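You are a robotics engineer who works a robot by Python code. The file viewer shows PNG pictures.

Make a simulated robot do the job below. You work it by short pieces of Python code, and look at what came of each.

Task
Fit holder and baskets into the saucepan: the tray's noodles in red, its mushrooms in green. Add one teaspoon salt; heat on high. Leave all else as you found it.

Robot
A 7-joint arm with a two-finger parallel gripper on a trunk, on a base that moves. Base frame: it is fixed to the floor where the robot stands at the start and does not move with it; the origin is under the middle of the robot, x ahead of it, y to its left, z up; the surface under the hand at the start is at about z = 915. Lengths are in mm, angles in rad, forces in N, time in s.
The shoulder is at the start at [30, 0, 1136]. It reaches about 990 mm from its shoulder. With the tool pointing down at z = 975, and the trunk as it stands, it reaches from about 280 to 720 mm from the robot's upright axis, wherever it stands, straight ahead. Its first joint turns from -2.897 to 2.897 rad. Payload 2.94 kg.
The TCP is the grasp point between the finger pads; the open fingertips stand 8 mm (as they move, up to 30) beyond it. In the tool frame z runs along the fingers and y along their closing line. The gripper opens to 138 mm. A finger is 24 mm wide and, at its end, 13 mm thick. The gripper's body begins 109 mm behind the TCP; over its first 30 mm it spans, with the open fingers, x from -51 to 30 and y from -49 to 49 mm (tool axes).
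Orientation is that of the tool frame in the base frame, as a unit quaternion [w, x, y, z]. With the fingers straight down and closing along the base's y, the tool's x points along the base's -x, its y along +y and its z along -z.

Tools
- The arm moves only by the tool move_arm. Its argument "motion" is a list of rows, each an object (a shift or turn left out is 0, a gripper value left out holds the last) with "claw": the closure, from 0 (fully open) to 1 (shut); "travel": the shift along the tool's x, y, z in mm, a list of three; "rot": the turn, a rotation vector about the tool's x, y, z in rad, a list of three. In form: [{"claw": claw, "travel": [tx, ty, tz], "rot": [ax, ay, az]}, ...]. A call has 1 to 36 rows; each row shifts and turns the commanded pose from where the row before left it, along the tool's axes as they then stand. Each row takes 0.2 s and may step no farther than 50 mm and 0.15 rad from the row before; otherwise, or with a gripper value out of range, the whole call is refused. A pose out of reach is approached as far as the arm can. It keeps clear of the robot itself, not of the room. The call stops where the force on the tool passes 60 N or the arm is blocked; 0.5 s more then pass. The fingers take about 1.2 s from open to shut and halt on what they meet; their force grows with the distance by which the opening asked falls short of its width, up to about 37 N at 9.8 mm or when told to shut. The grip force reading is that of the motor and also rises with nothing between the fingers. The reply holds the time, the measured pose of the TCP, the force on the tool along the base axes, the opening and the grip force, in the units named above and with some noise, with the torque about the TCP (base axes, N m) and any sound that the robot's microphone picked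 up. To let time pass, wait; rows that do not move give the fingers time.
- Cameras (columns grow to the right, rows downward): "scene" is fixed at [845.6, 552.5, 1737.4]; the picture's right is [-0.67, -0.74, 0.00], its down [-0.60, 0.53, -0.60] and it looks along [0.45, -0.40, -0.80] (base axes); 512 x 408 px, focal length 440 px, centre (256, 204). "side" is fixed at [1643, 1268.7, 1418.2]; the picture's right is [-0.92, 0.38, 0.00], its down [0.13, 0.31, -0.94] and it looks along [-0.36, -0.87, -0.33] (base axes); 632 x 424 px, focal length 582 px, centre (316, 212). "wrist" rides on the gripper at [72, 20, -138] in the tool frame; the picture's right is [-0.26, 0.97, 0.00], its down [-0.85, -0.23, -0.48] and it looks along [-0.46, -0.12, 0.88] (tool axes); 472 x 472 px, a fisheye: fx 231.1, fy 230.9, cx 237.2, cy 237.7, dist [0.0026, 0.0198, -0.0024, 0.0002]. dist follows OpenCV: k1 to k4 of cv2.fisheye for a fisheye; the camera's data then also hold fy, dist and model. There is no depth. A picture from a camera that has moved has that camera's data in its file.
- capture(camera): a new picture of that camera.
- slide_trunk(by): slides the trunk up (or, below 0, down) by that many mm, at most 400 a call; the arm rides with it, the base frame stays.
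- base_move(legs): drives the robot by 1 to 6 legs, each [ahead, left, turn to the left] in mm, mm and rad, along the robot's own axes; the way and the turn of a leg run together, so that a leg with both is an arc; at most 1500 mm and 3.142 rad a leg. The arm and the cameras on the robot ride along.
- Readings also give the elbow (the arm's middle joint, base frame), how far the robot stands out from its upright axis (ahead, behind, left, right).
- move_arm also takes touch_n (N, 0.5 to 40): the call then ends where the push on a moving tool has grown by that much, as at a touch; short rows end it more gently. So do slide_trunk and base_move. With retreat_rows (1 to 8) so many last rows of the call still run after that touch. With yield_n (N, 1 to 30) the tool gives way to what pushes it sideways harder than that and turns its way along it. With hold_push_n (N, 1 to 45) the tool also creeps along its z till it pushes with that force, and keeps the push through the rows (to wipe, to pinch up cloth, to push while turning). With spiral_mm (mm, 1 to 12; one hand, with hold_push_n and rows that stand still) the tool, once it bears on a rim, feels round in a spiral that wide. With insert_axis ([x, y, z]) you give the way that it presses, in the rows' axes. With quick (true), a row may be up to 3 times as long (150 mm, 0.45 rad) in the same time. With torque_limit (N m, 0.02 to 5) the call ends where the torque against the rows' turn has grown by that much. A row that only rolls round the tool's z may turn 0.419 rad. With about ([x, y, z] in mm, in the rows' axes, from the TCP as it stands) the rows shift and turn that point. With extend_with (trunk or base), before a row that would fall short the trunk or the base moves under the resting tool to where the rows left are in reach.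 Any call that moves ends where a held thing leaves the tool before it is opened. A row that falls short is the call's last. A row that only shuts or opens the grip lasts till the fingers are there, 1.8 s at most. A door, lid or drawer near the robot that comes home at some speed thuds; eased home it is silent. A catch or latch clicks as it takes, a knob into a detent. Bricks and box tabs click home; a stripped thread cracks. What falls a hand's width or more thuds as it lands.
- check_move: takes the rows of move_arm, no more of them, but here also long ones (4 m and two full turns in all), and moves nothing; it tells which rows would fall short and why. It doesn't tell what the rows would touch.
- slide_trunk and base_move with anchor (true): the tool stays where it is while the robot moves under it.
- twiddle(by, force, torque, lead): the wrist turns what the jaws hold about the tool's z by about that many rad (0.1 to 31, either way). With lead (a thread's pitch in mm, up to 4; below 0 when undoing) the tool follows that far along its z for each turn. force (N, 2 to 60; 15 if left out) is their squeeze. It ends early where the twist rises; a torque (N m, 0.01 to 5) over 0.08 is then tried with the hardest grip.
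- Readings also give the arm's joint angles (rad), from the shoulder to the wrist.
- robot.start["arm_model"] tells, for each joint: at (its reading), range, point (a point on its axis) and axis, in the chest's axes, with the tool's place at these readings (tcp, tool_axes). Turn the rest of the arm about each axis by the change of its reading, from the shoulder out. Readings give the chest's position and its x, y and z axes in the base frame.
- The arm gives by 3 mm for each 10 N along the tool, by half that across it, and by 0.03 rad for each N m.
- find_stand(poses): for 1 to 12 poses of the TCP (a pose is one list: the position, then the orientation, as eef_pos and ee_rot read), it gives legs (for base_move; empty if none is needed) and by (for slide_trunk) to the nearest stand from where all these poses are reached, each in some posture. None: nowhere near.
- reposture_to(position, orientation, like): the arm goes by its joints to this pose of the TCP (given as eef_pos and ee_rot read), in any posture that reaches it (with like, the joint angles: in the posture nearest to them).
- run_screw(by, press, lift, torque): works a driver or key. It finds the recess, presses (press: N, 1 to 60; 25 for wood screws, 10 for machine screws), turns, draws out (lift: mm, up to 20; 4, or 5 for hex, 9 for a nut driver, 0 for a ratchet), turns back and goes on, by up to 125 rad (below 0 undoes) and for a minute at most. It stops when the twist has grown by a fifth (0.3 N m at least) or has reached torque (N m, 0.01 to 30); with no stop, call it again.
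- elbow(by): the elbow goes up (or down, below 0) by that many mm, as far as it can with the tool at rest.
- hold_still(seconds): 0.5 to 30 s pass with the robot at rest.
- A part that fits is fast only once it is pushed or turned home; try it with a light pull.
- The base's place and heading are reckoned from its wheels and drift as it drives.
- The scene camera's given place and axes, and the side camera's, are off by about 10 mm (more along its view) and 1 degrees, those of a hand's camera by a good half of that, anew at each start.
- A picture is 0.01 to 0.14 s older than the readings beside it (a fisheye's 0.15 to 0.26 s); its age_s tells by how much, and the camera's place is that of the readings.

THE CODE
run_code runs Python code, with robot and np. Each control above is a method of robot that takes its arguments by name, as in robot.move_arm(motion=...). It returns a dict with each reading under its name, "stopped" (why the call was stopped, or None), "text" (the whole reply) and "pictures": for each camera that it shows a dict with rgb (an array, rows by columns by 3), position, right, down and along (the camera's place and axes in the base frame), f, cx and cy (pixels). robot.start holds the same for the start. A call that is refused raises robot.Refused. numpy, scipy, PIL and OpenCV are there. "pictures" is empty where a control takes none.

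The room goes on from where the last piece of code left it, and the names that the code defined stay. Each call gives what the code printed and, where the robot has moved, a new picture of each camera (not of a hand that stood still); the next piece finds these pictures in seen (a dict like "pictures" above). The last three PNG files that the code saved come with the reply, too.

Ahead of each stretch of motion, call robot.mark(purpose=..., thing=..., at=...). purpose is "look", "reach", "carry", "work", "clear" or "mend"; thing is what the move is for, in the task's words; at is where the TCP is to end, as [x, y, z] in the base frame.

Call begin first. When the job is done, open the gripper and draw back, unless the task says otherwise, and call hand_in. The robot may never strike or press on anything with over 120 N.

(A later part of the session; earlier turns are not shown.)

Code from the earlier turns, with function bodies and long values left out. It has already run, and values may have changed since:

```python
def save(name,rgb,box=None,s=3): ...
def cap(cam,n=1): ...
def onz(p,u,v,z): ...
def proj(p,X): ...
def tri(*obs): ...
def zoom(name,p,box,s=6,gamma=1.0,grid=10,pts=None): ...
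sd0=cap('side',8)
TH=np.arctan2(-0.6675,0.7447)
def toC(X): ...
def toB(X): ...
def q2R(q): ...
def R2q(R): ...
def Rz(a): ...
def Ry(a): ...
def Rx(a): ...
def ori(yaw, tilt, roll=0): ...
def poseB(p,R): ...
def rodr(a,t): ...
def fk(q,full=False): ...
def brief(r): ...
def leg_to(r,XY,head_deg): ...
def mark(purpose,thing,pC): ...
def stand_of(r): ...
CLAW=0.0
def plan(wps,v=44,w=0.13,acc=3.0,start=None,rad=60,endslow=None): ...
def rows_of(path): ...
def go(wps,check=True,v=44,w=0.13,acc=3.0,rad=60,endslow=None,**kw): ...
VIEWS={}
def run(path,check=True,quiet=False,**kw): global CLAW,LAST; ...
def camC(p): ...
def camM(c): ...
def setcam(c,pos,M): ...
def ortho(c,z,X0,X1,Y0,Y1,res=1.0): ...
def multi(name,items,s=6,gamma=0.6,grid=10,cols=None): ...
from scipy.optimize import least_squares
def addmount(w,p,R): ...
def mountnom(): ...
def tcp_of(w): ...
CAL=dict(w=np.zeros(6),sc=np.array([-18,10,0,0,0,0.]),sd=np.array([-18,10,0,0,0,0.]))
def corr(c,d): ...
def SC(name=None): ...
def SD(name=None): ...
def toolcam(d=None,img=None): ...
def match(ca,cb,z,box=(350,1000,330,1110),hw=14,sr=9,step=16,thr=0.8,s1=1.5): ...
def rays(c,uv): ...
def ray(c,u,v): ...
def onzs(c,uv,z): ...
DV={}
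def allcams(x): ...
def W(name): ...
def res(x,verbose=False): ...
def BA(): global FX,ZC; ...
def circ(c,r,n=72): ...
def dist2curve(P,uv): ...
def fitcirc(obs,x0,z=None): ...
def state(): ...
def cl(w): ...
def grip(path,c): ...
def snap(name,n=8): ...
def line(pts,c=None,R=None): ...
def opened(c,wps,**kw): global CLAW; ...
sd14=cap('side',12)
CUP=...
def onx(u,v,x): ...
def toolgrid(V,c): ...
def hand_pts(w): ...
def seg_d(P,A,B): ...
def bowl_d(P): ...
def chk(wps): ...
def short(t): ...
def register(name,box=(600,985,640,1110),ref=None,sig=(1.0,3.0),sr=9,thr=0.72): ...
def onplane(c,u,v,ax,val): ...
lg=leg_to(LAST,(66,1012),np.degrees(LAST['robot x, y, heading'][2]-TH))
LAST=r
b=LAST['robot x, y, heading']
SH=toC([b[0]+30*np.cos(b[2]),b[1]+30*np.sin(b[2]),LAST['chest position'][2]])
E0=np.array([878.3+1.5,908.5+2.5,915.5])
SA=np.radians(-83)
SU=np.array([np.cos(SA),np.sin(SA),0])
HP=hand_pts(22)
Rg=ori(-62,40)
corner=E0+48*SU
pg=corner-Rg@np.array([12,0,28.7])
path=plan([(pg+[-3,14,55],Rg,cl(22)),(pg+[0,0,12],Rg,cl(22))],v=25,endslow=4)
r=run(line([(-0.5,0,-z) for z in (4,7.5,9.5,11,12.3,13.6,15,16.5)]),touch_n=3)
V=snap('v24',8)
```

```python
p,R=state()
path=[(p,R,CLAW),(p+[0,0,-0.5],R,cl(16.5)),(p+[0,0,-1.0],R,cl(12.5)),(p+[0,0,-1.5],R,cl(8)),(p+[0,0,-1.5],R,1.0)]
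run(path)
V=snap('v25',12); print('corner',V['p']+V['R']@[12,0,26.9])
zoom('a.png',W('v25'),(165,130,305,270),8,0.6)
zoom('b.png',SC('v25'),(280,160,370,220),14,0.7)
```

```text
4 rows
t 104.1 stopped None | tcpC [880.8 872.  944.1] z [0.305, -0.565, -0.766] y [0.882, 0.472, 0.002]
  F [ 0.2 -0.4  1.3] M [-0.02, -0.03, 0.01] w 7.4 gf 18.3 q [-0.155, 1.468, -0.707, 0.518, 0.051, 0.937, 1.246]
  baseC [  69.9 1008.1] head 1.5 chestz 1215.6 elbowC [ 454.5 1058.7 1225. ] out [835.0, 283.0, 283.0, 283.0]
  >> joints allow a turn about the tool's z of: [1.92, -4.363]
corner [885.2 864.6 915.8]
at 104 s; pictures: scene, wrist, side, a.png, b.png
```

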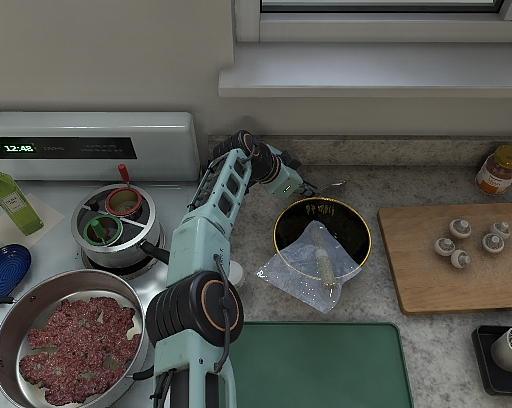

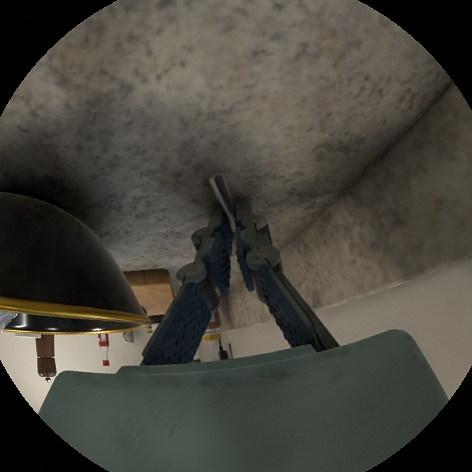

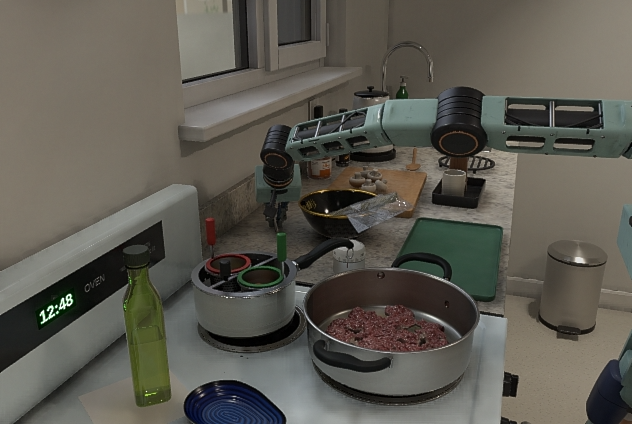

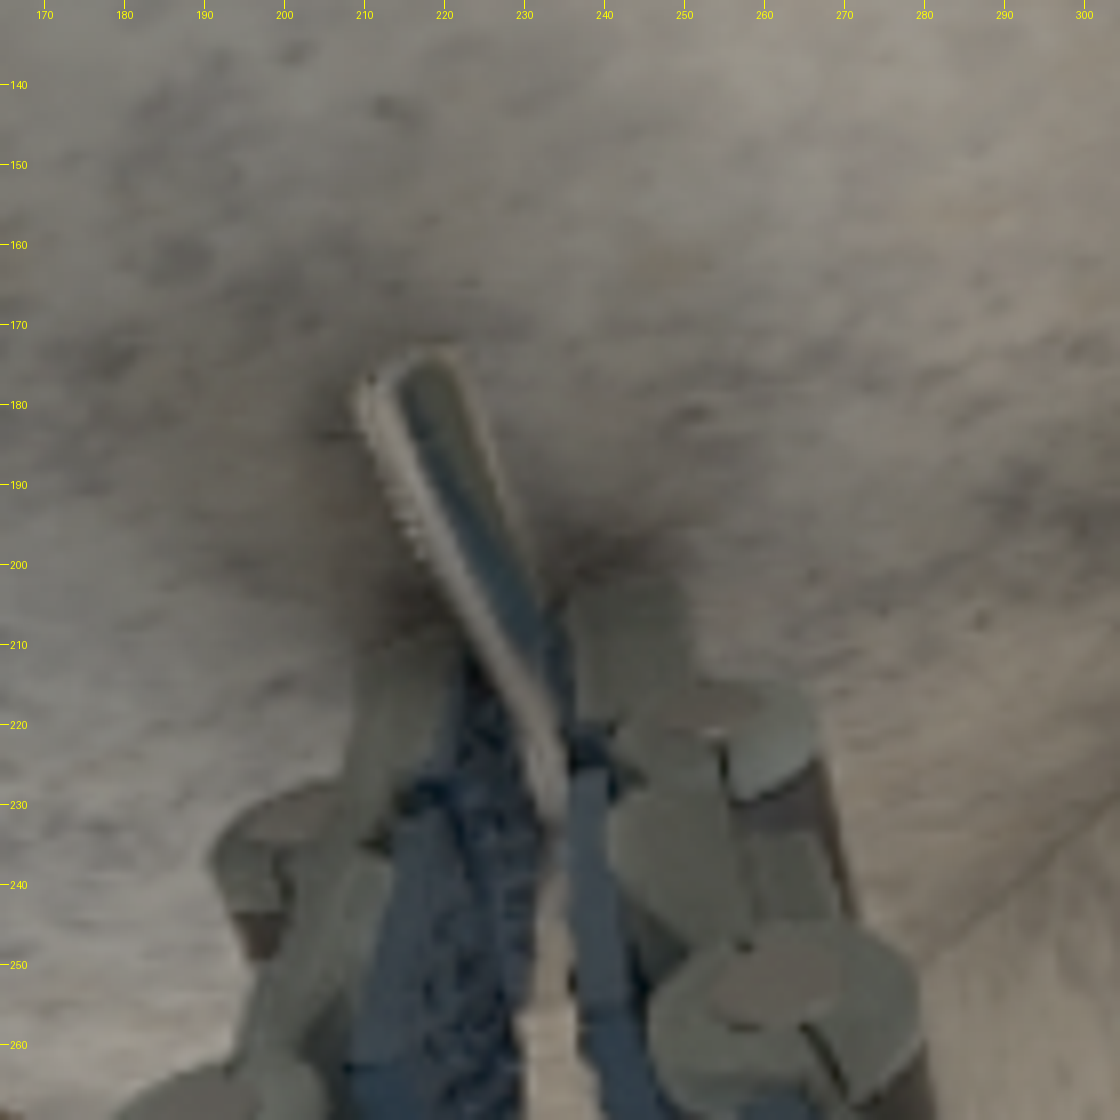

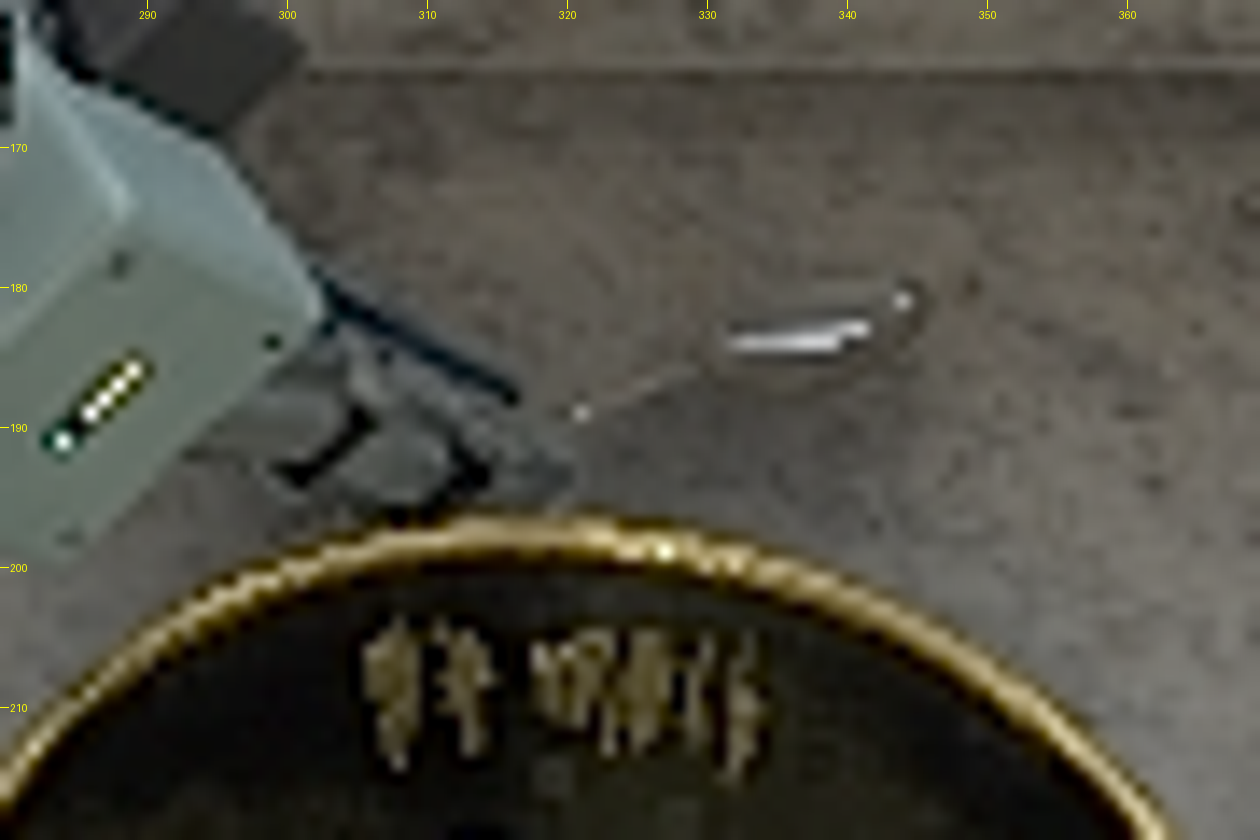

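```python
P25,R25=VIEWS['v25']['p'],VIEWS['v25']['R']
mark('carry','teaspoon',[500,560,1100])
path=plan([(P25+[0,3,35],R25,1),(P25+[-10,25,130],R25,1),((720,860,1105),ori(-45,40),1),((540,740,1100),ori(-25,40),1)],v=36,acc=5,rad=40)
print([round(bowl_d(a+HP@b_.T).min()) for a,b_,_ in path])
run(path)
V=snap('v26',12); V['sc']=cap('scene',16); V['sd']=cap('side',16)
def box_at(c,X,hw,hh):
    u,v=proj(c,X)[0]; return (int(u-hw),int(v-hh),int(u-hw)+2*hw,int(v-hh)+2*hh)
Xc=V['p']+V['R']@[-25,0,50]
zoom('a.png',W('v26'),(185,150,295,270),8,0.6)
zoom('b.png',SC('v26'),box_at(SC(),Xc,50,35),14,0.7)
zoom('c.png',SD('v26'),box_at(SD(),Xc,45,30),15,0.7)
```

```text
[12, 16, 18, 21, 27, 41, 50, 56, 63, 70, 76, 79, 79, 78, 78, 82, 94, 107, 116, 122]
19 rows
t 108.5 stopped None | tcpC [ 541.   738.6 1099.8] z [0.576, -0.272, -0.77] y [0.425, 0.905, -0.002]
  F [ 0.1 -0.4 -0.8] M [0.06, 0.01, 0.0] w 7.4 gf 18.9 q [1.098, 0.223, 0.501, 2.271, -0.426, -0.01, 0.248]
  baseC [  70.  1008.1] head 1.5 chestz 1215.6 elbowC [ 166.1  923.4 1561.2] out [497.0, 283.0, 283.0, 313.0]
  >> joints allow a turn about the tool's z of: [4.712, -4.363]
at 108 s; pictures: scene, wrist, side, a.png, b.png, c.png
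```

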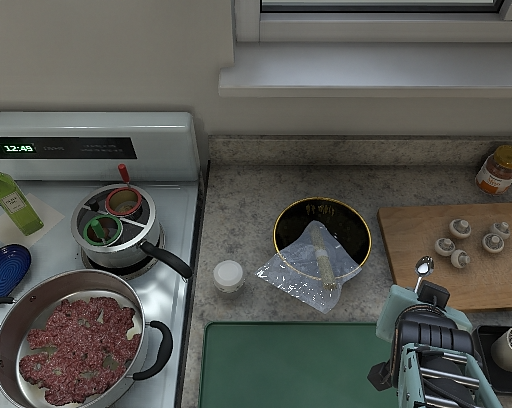

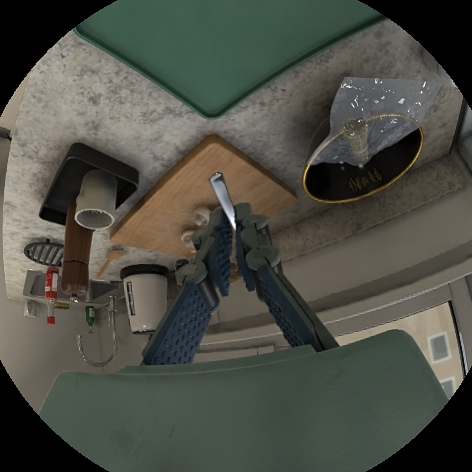

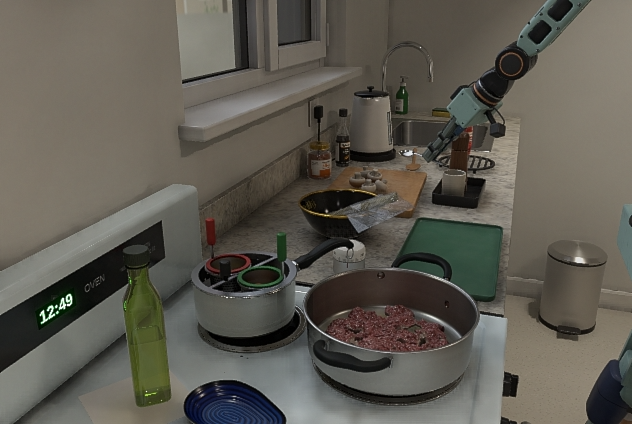

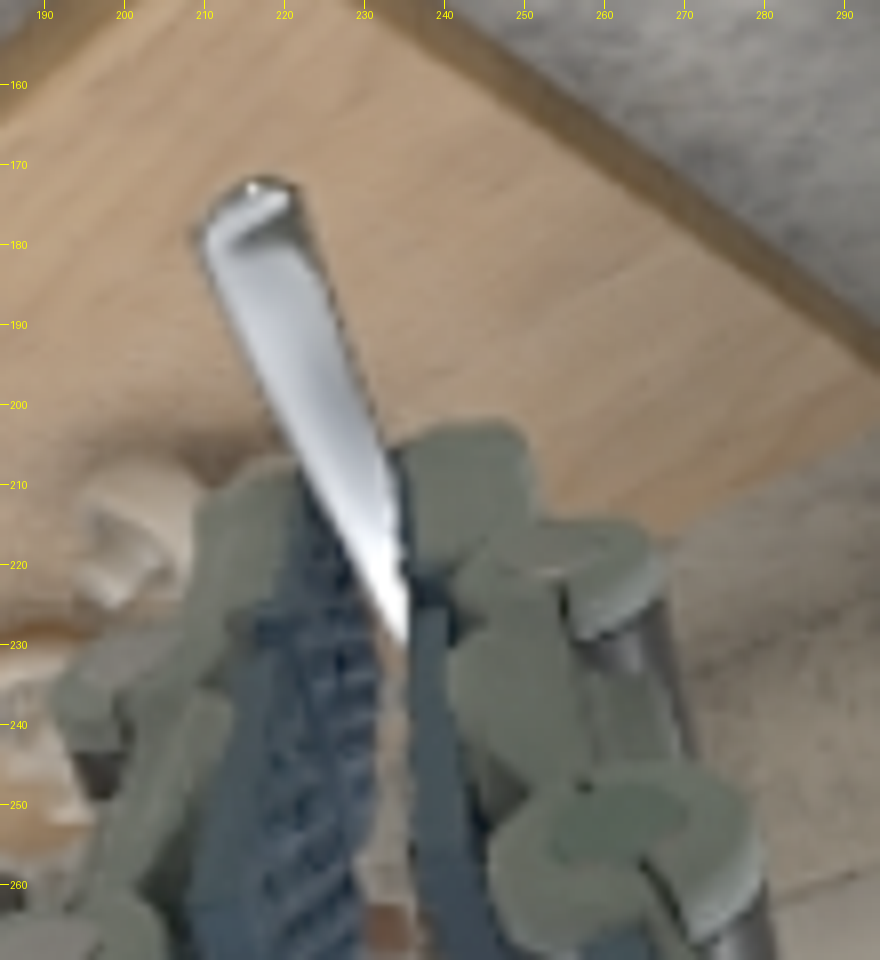

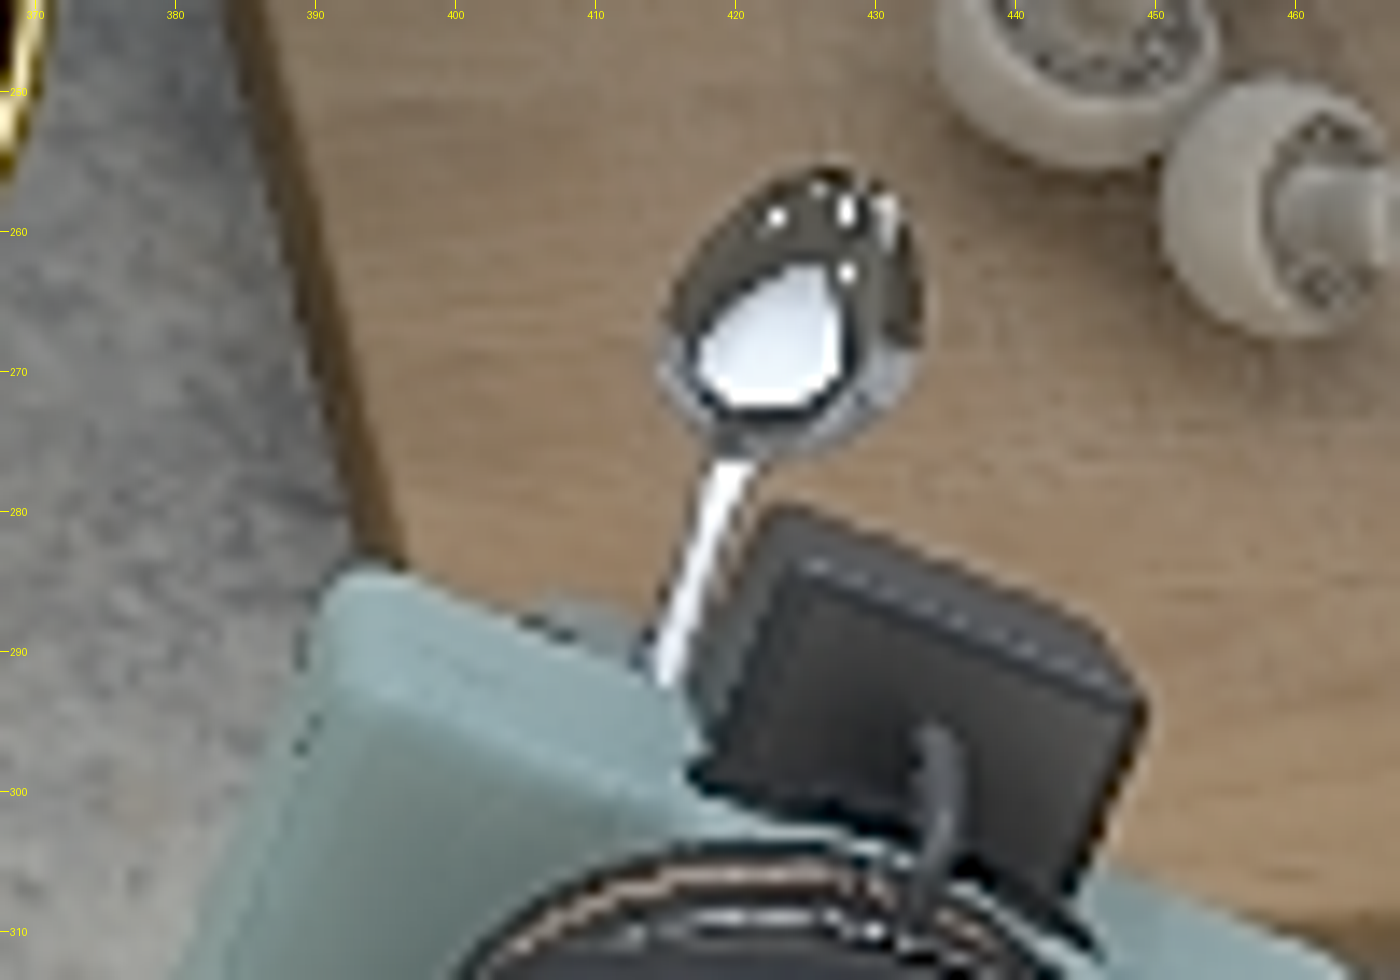

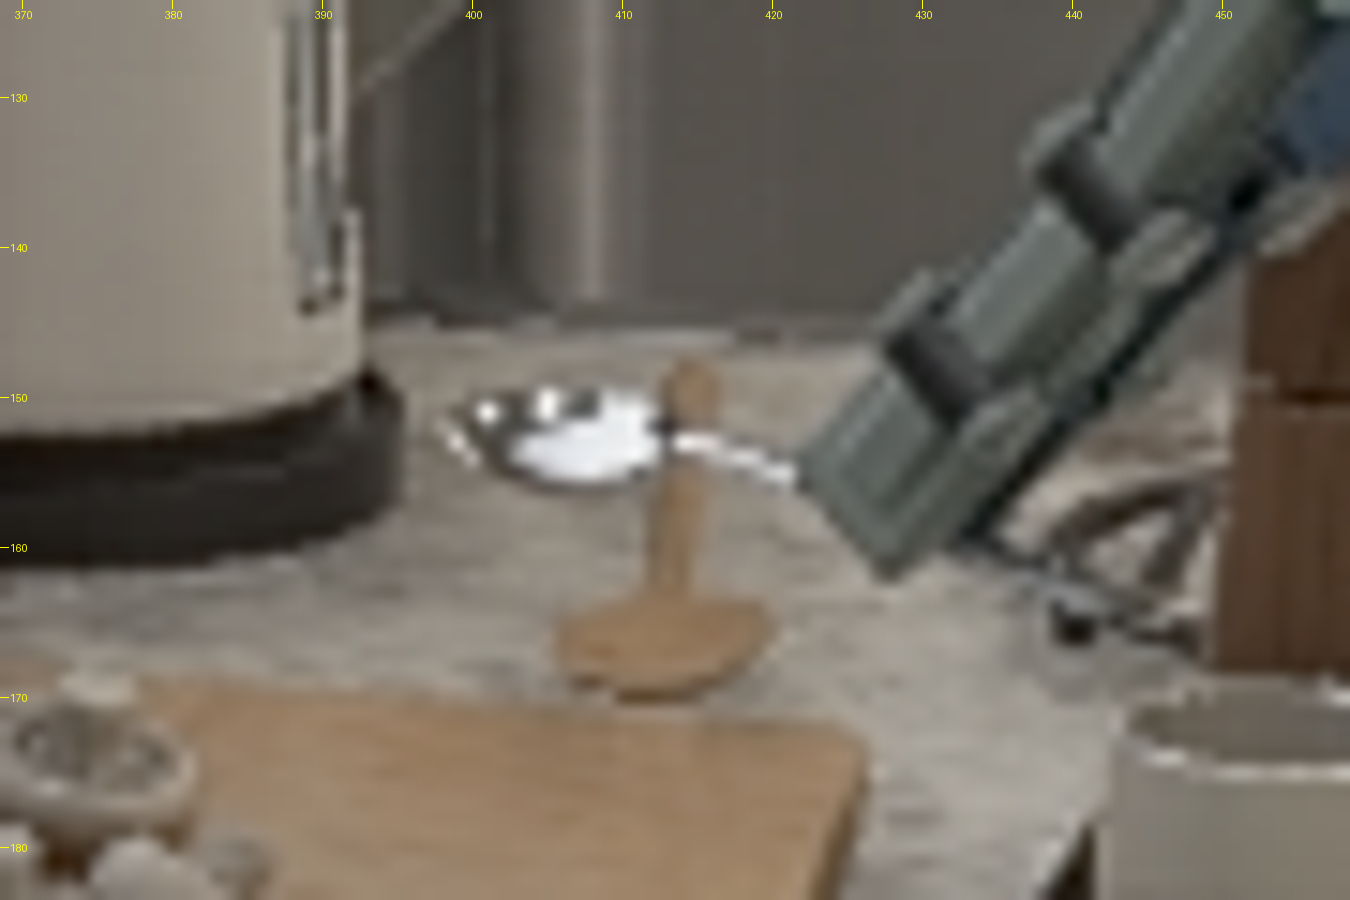

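```python
V=VIEWS['v26']; register('v26',box=(400,985,500,1110),sig=(3,4))
print('cam shift',W('v26')['position']-corr(camC(V['w']),CAL['w'])['position'])
def truepose(name):
    c=W(name); t=toolcam(); R=camM(c)@camM(t).T; return c['position']-R@t['position'],R
p,R=truepose('v26'); print(p,V['p'])
print('finger corners side',proj(SD(),p+np.array([[12,16.7,26.9],[-12,16.7,26.9],[-12,3.7,26.9]])@R.T))
T=lambda X:R.T@(X-p)
tip,e=tri((SC(),428.7,255.7),(SD(),398.2,151.5)); print('tip',tip,T(tip),e)
nk,e=tri((SC(),420,275.7),(SD(),413.3,152.8)); print('neck',nk,T(nk),e)
en,e=tri((W('v26'),214.5,173),(SD(),449,166)); print('end',en,T(en),e)
def ell(x,n=120):
    t=np.linspace(0,2*np.pi,n,endpoint=False); Re=Rz(x[5])@Ry(x[6])@Rx(x[7])
    return x[:3]+np.stack([x[3]*np.cos(t),x[4]*np.sin(t)*(1-x[8]*np.cos(t)),0*t],1)@Re.T
o_sc=[(427,255.3),(432,258.5),(433.6,265),(431.5,272),(426,275.6),(420,275.5),(415.5,272),(414.6,268),(417,262),(421,257.5)]
o_sd=[(398,151.8),(402,149.6),(408,149.3),(412.5,151),(413.3,153),(408,156.0),(403,155.2)]
f=lambda x:np.r_[dist2curve(proj(SC(),ell(x)),o_sc),dist2curve(proj(SD(),ell(x)),o_sd)]
s=least_squares(f,np.r_[(tip+nk)/2,21,14,-25,0,0,0.1]); print(s.x.round(2).tolist(),np.std(s.fun))
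zoom('a.png',W('v26'),(60,160,130,240),14,0.7,pts=proj(W('v26'),circ(CUP[:3],CUP[3],36)))
```

```text
v26 289 shift [-0.   0.1]
 DV [ 1.7 -1.1 -1.5 -5.  -4.7 -0.8] n 294 res 0.06
cam shift [-0.4  2.5 -0.1]
[ 540.   740.3 1100.7] [ 540.7  738.7 1100.2]
finger corners side [[426.1 161.9]
 [419.8 153.9]
 [423.2 152.8]]
tip [ 632.9  690.6 1075.7] [-64.7  -5.   86.7] [0.5, 0.5]
neck [ 591.4  715.6 1081.7] [-31.6  -0.2  51.1] [0.1, 0.1]
end [ 504.1  758.7 1071.8] [49.4  1.3 -3.7] [3.5, 3.5]
[612.94, 702.53, 1078.06, 21.32, 14.08, -28.73, -3.32, -16.59, 0.18] 0.16002855559318097
at 108 s; pictures: a.png
```

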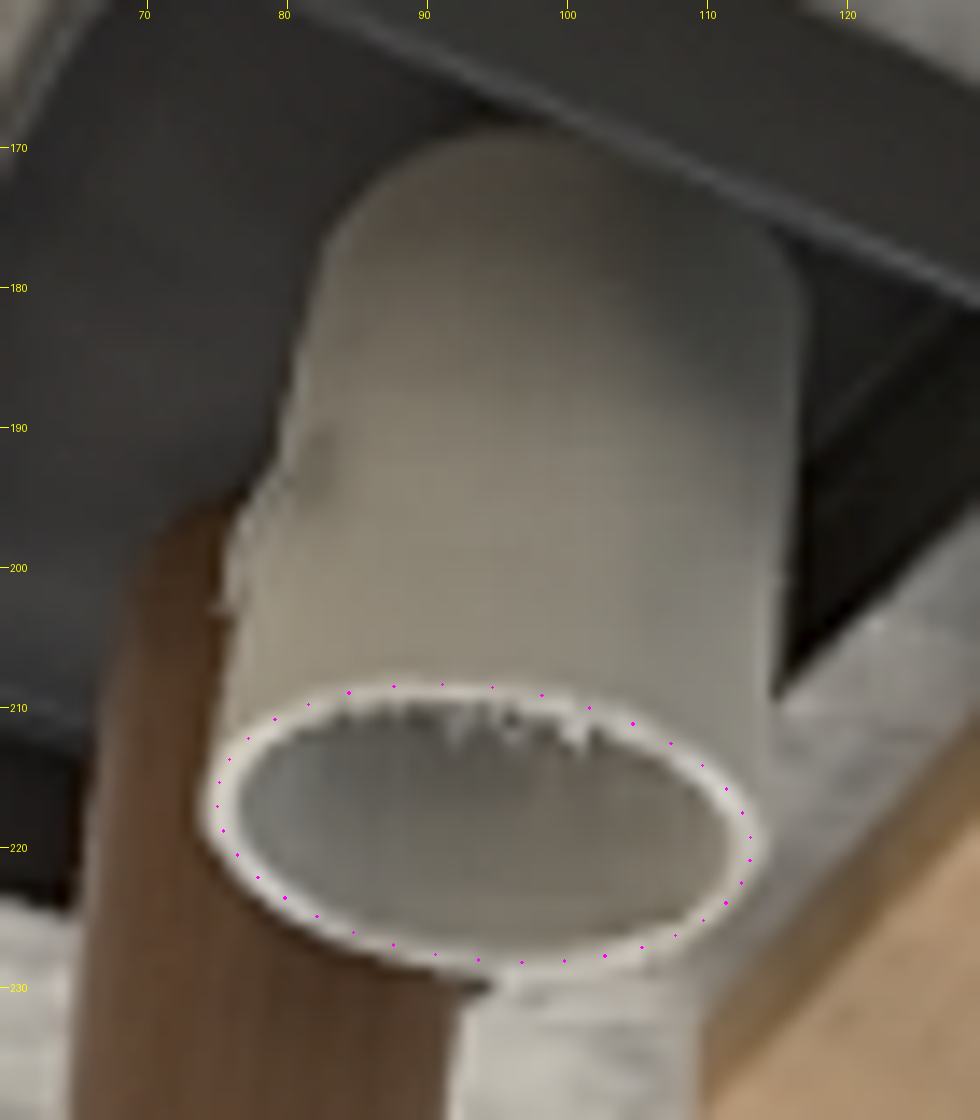

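```python
def diffim(a,b_,k=5):
    A=a['fl']+4;B=b_['fl']+4; d=np.log(A/B); return np.clip(128+k*100*(d-np.median(d,(0,1))),0,255).astype(np.uint8)
sc25=VIEWS['v25']['sc'];sc26=VIEWS['v26']['sc'];sd26=VIEWS['v26']['sd']
multi('a.png',[(diffim(VIEWS['v24']['sc'],sc26,3),(320,172,358,202)),(diffim(sc25,sc26,3),(320,172,358,202)),(diffim(sd26,sd14,1.5),(390,138,428,168)),(diffim(sd0,sd26,3),(264,200,302,230))],18,1.0,grid=5,cols=2)
```

```text
at 108 s; pictures: a.png
```

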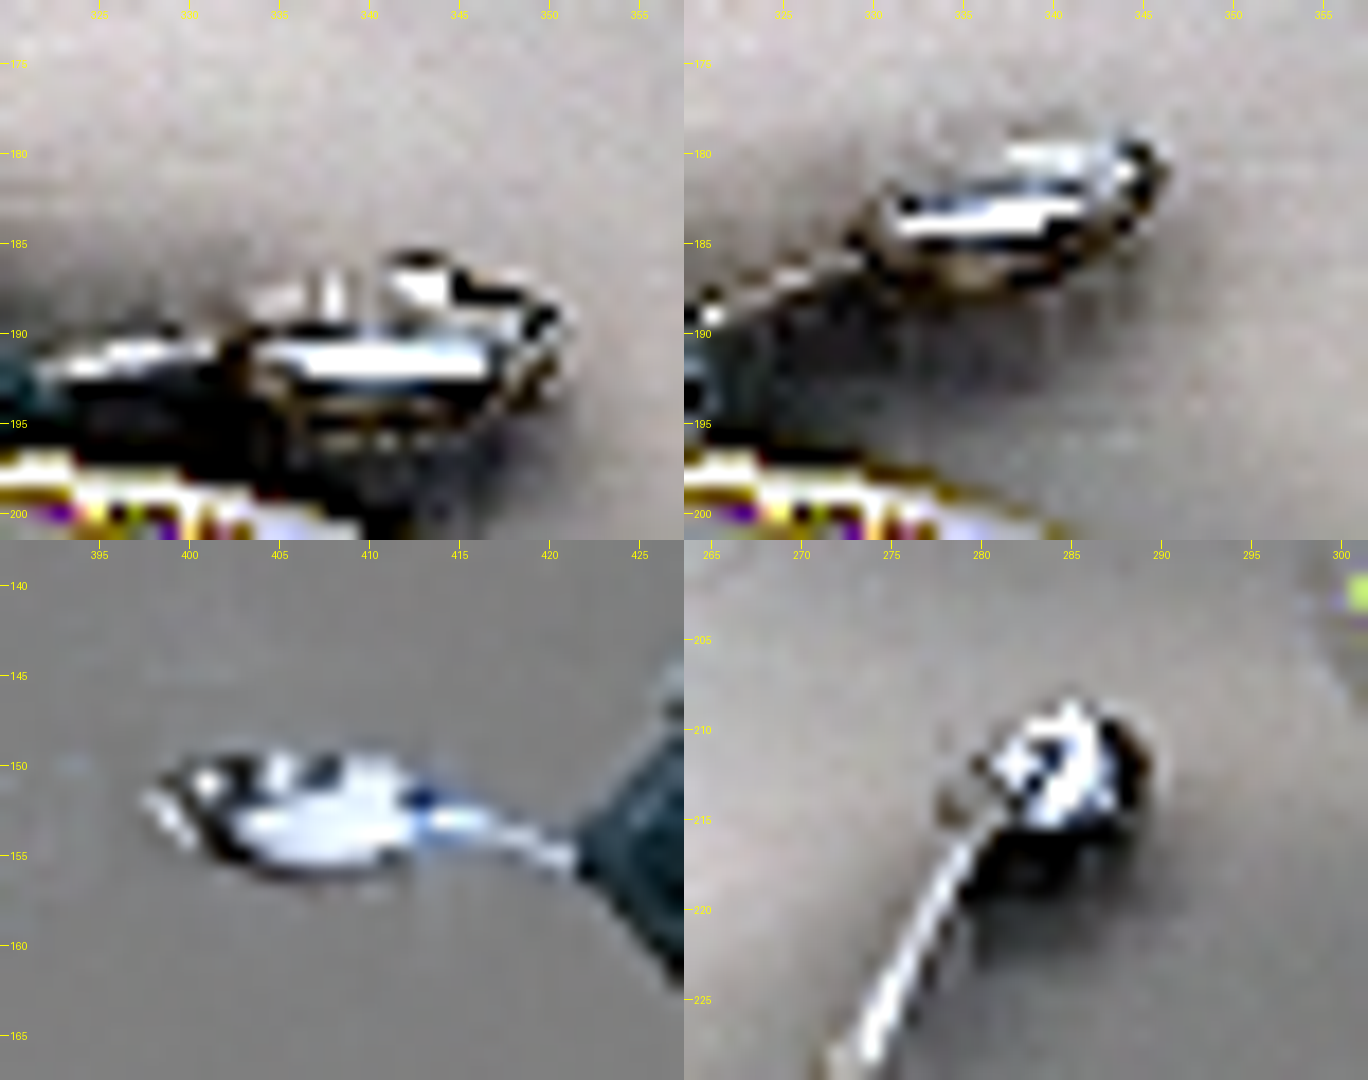

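```python
register('v25',box=(700,985,760,1110),sig=(2,4),thr=0.6)
pa,Ra=truepose('v25'); pb,Rb=truepose('v26'); print(pa,P25)
o25=[(329.7,185.3),(335,187.7),(341,186),(345,183),(346,180.5),(343,179.2),(337,179.7),(331.5,182)]
def f(x):
    E=ell(x); E25=pa+((E-pb)@Rb)@Ra.T
    return np.r_[dist2curve(proj(SC(),E),o_sc),dist2curve(proj(SD(),E),np.array(o_sd)-[1.4,0.4]),0.6*dist2curve(proj(SC(),E25),np.array(o25)+x[9:11]),x[9:11]*0.5]
s=least_squares(f,np.r_[s.x[:9],0,0]); x=s.x; print(x.round(2).tolist(),np.std(s.fun))
print('sig',0.25*np.sqrt(np.diag(np.linalg.inv(s.jac.T@s.jac))))
Rs_=Rz(x[5])@Ry(x[6])@Rx(x[7])
print('centre T',Rb.T@(x[:3]-pb),'tip T',Rb.T@(x[:3]+x[3]*Rs_[:,0]-pb),'heel T',Rb.T@(x[:3]-x[3]*Rs_[:,0]-pb))
print('as on the counter: tip',pa+Ra@Rb.T@(x[:3]+x[3]*Rs_[:,0]-pb),'heel',pa+Ra@Rb.T@(x[:3]-x[3]*Rs_[:,0]-pb))
tc=toolcam()
for uv in [(214.7,172.5),(216,179),(220,190),(224.8,200),(228.3,210),(231,219)]:
    o,d=ray(tc,*uv); 
    # handle plane as it lay: through the grip, 5.5 deg above level
    n=np.array([-np.sin(np.radians(45.5)),0,-np.cos(np.radians(45.5))]); g=np.array([12,0,26.9])+7*np.array([-np.sin(np.radians(40)),0,-np.cos(np.radians(40))])
    print(uv,o+d*((g-o)@n)/(d@n))
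```

```text
v25 9 shift [2.  0.9]
 DV [-2.1  0.1  0.4 -1.3  0.4 -2.1] n 9 res 0.42
[879.4 870.7 943.8] [881.2 871.7 944.1]
[613.5, 702.51, 1078.43, 22.1, 14.05, -27.6, 0.07, -17.87, 0.2, 0.58, 0.39] 0.3431303375752199
sig [0.3 0.3 0.3 0.5 0.2 1.3 1.5 1.3 0.  0.3 0.2]
centre T [-49.1  -2.6  70. ] tip T [-66.1  -3.4  84.2] heel T [-32.2  -1.7  55.8]
as on the counter: tip [925.9 776.7 922.2] heel [906.6 816.4 922. ]
(214.7, 172.5) [ 49.3   4.5 -21. ]
(216, 179) [ 44.7   3.5 -16.3]
(220, 190) [35.5  2.4 -7. ]
(224.8, 200) [25.4  1.9  3.4]
(228.3, 210) [13.5  0.5 15.4]
(231, 219) [ 0.8 -1.3 28.4]
at 108 s; pictures: none, as the robot has not moved
```

```python
RsT=Rb.T@(Rz(-27.6)@Ry(-1.0)@Rx(-17.5)); cT=Rb.T@(x[:3]+[0,0,1.2]-pb)
def spoon_pose(tip,psi,th,roll=0):
    Rs=Rz(psi)@Ry(th)@Rx(roll); R=Rs@RsT.T; c=np.array(tip,float)-22*Rs[:,0]
    return c-R@cT,R
def spoon_pts():
    P=[]
    for a in np.linspace(0,2*np.pi,24,endpoint=False):
        for k in (1,0.75,0.4): P.append([22*k*np.cos(a),14*k*np.sin(a)*(1-0.2*k*np.cos(a)),-9*(1-k*k)**0.75])
    P=cT+np.array(P)@RsT.T
    H=np.array([[-32,-1.7,55],[-28,-1.3,50],[0.8,-0.5,28.4],[25,1.9,3.4],[49,4.3,-21]])
    Hs=np.vstack([np.linspace(a,b_,8) for a,b_ in zip(H[:-1],H[1:])])
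    return P,np.vstack([Hs+s_*3.5*RsT[:,1]-2*RsT[:,2] for s_ in (-1,1)])
SB,SHN=spoon_pts(); HP7=np.vstack([hand_pts(7.4),[[x_,y_,27] for x_ in np.linspace(-12,12,5) for y_ in np.linspace(-17,17,7)]])
MILL=np.array([513,447.])
def cyl_d(P,c,r_,top):
    dr=np.linalg.norm(P[:,:2]-c[:2],axis=1)-r_; dz=P[:,2]-top
    return np.where((dr<0)&(dz<0),np.maximum(dr,dz),np.hypot(np.maximum(dr,0),np.maximum(dz,0)))
def mill_d(P): return np.minimum(cyl_d(P,MILL,26,1088),cyl_d(P,MILL,8,1102)).min()
def cup_d(P,C=None):
    C=CUP if C is None else C
    dr=np.abs(np.linalg.norm(P[:,:2]-C[:2],axis=1)-29)-1.5; dz=P[:,2]-C[2]
    return np.where((dr<0)&(dz<0),np.maximum(dr,dz),np.hypot(np.maximum(dr,0),np.maximum(dz,0))).min()
def sp(u_,d_,th,psi,C=None):
    C=CUP if C is None else C
    return spoon_pose(C[:3]+Rz(psi)@[u_,0,-d_],psi,th)
KEY=[(-8,-18,60),(-8,22,63),(-3,38,62),(5,49,60),(14,52,55),(21,47,49),(23,40,44),(23.5,31,38),(23.5,22,31),(23.5,13,24),(23.5,4,16),(23.5,-6,9),(23.5,-18,2)]
for psi in (-70,-90,-115,-135):
    print('psi',psi)
    for k in KEY:
        p_,R_=sp(*k,psi); print('  ',k,'mill %.0f hand %.0f handle %.0f bowl %.0f wristd %.0f'%(mill_d(p_+HP7@R_.T),cup_d(p_+HP7@R_.T),cup_d(p_+SHN@R_.T),cup_d(p_+SB@R_.T),np.linalg.norm(p_-272*R_[:,2]-SH))) if psi==-115 or k==KEY[3] else None
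p,R=state(); print(chk([sp(*k,-115) for k in KEY]))
```

```text
psi -70
   (5, 49, 60) mill 29 hand 20 handle 3 bowl 9 wristd 676
psi -90
   (5, 49, 60) mill 35 hand 20 handle 3 bowl 9 wristd 644
psi -115
   (-8, -18, 60) mill 77 hand 88 handle 56 bowl 24 wristd 608
   (-8, 22, 63) mill 59 hand 50 handle 17 bowl -0 wristd 609
   (-3, 38, 62) mill 52 hand 33 handle 1 bowl 2 wristd 606
   (5, 49, 60) mill 47 hand 20 handle 3 bowl 9 wristd 603
   (14, 52, 55) mill 50 hand 13 handle 2 bowl 13 wristd 591
   (21, 47, 49) mill 59 hand 14 handle 4 bowl 7 wristd 578
   (23, 40, 44) mill 68 hand 17 handle 5 bowl 5 wristd 565
   (23.5, 31, 38) mill 77 hand 21 handle 6 bowl 4 wristd 551
   (23.5, 22, 31) mill 84 hand 25 handle 6 bowl 4 wristd 537
   (23.5, 13, 24) mill 90 hand 29 handle 8 bowl 4 wristd 525
   (23.5, 4, 16) mill 95 hand 31 handle 9 bowl 4 wristd 514
   (23.5, -6, 9) mill 99 hand 33 handle 12 bowl 7 wristd 508
   (23.5, -18, 2) mill 102 hand 36 handle 18 bowl 16 wristd 505
psi -135
   (5, 49, 60) mill 48 hand 20 handle 3 bowl 9 wristd 574
every row is in reach
at 108 s; pictures: scene, wrist, side
```

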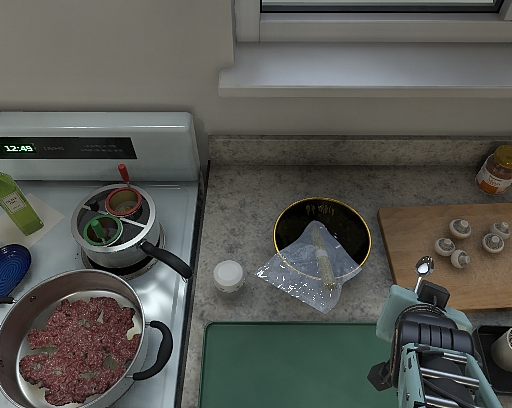

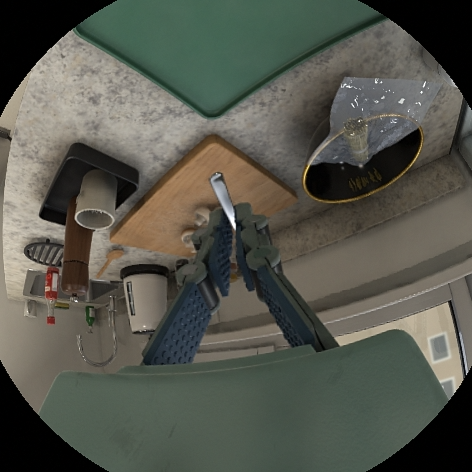

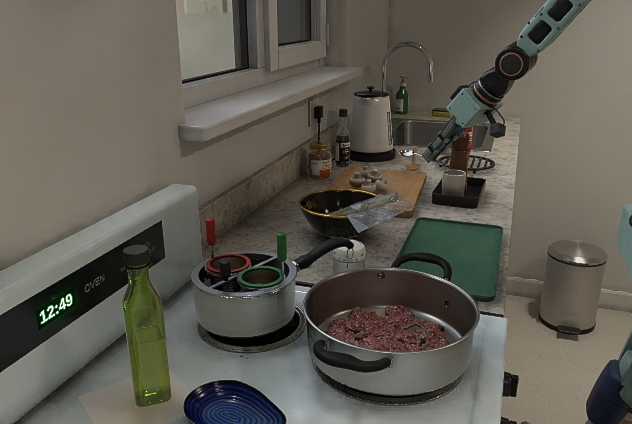

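```python
PSI=-100
pa_,Ra_=spoon_pose([560,575,1040],-78,50)
path=plan([(pa_,Ra_,1)],v=36,acc=4)
print([round(mill_d(a+np.vstack([HP7,SB])@b_.T)) for a,b_,_ in path],[round((a+SB@b_.T)[:,2].min()) for a,b_,_ in path])
mark('carry','teaspoon',sp(-6,-18,70,PSI)[0])
run(path)
V=snap('v27',20); V['sc']=cap('scene',12); V['sd']=cap('side',12)
register('v27',box=(360,900,400,1000),sig=(3,4))
pt,Rt=truepose('v27'); print(pt,V['p'])
zoom('a.png',W('v27'),box_at(W('v27'),CUP[:3],40,40),14,0.7,pts=proj(W('v27'),circ(CUP[:3],CUP[3],36)))
RIM=SB[::3]
zoom('b.png',SC('v27'),(420,250,512,350),11,0.7,pts=proj(SC(),pt+RIM@Rt.T))
zoom('c.png',SD('v27'),box_at(SD(),pt+Rt@cT,40,35),15,0.7,pts=proj(SD(),pt+RIM@Rt.T)+[1.4,0.4])
```

```text
[234, 231, 223, 212, 197, 184, 170, 158, 147, 136, 127, 119, 114, 110, 109] [1070, 1069, 1068, 1066, 1063, 1060, 1057, 1054, 1051, 1048, 1045, 1043, 1041, 1040, 1040]
14 rows
t 111.6 stopped None | tcpC [ 541.7  623.6 1133.1] z [0.217, 0.212, -0.953] y [0.975, 0.001, 0.222]
  F [0. 0. 0.] M [0.01, 0.01, -0.01] w 7.4 gf 19.0 q [1.194, 0.717, 0.525, 1.25, -0.031, 1.232, 0.799]
  baseC [  69.9 1008.1] head 1.5 chestz 1215.3 elbowC [ 218.1  782.7 1469. ] out [486.0, 283.0, 283.0, 513.0]
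  >> joints allow a turn about the tool's z of: [2.443, -4.363]
v27 128 shift [0.2 1.3]
 DV [-0.4  0.7  0.1 -1.1  2.7 -3.6] n 127 res 0.07
[ 541.3  623.2 1133.2] [ 541.5  624.1 1133.1]
at 112 s; pictures: scene, wrist, side, a.png, b.png, c.png
```

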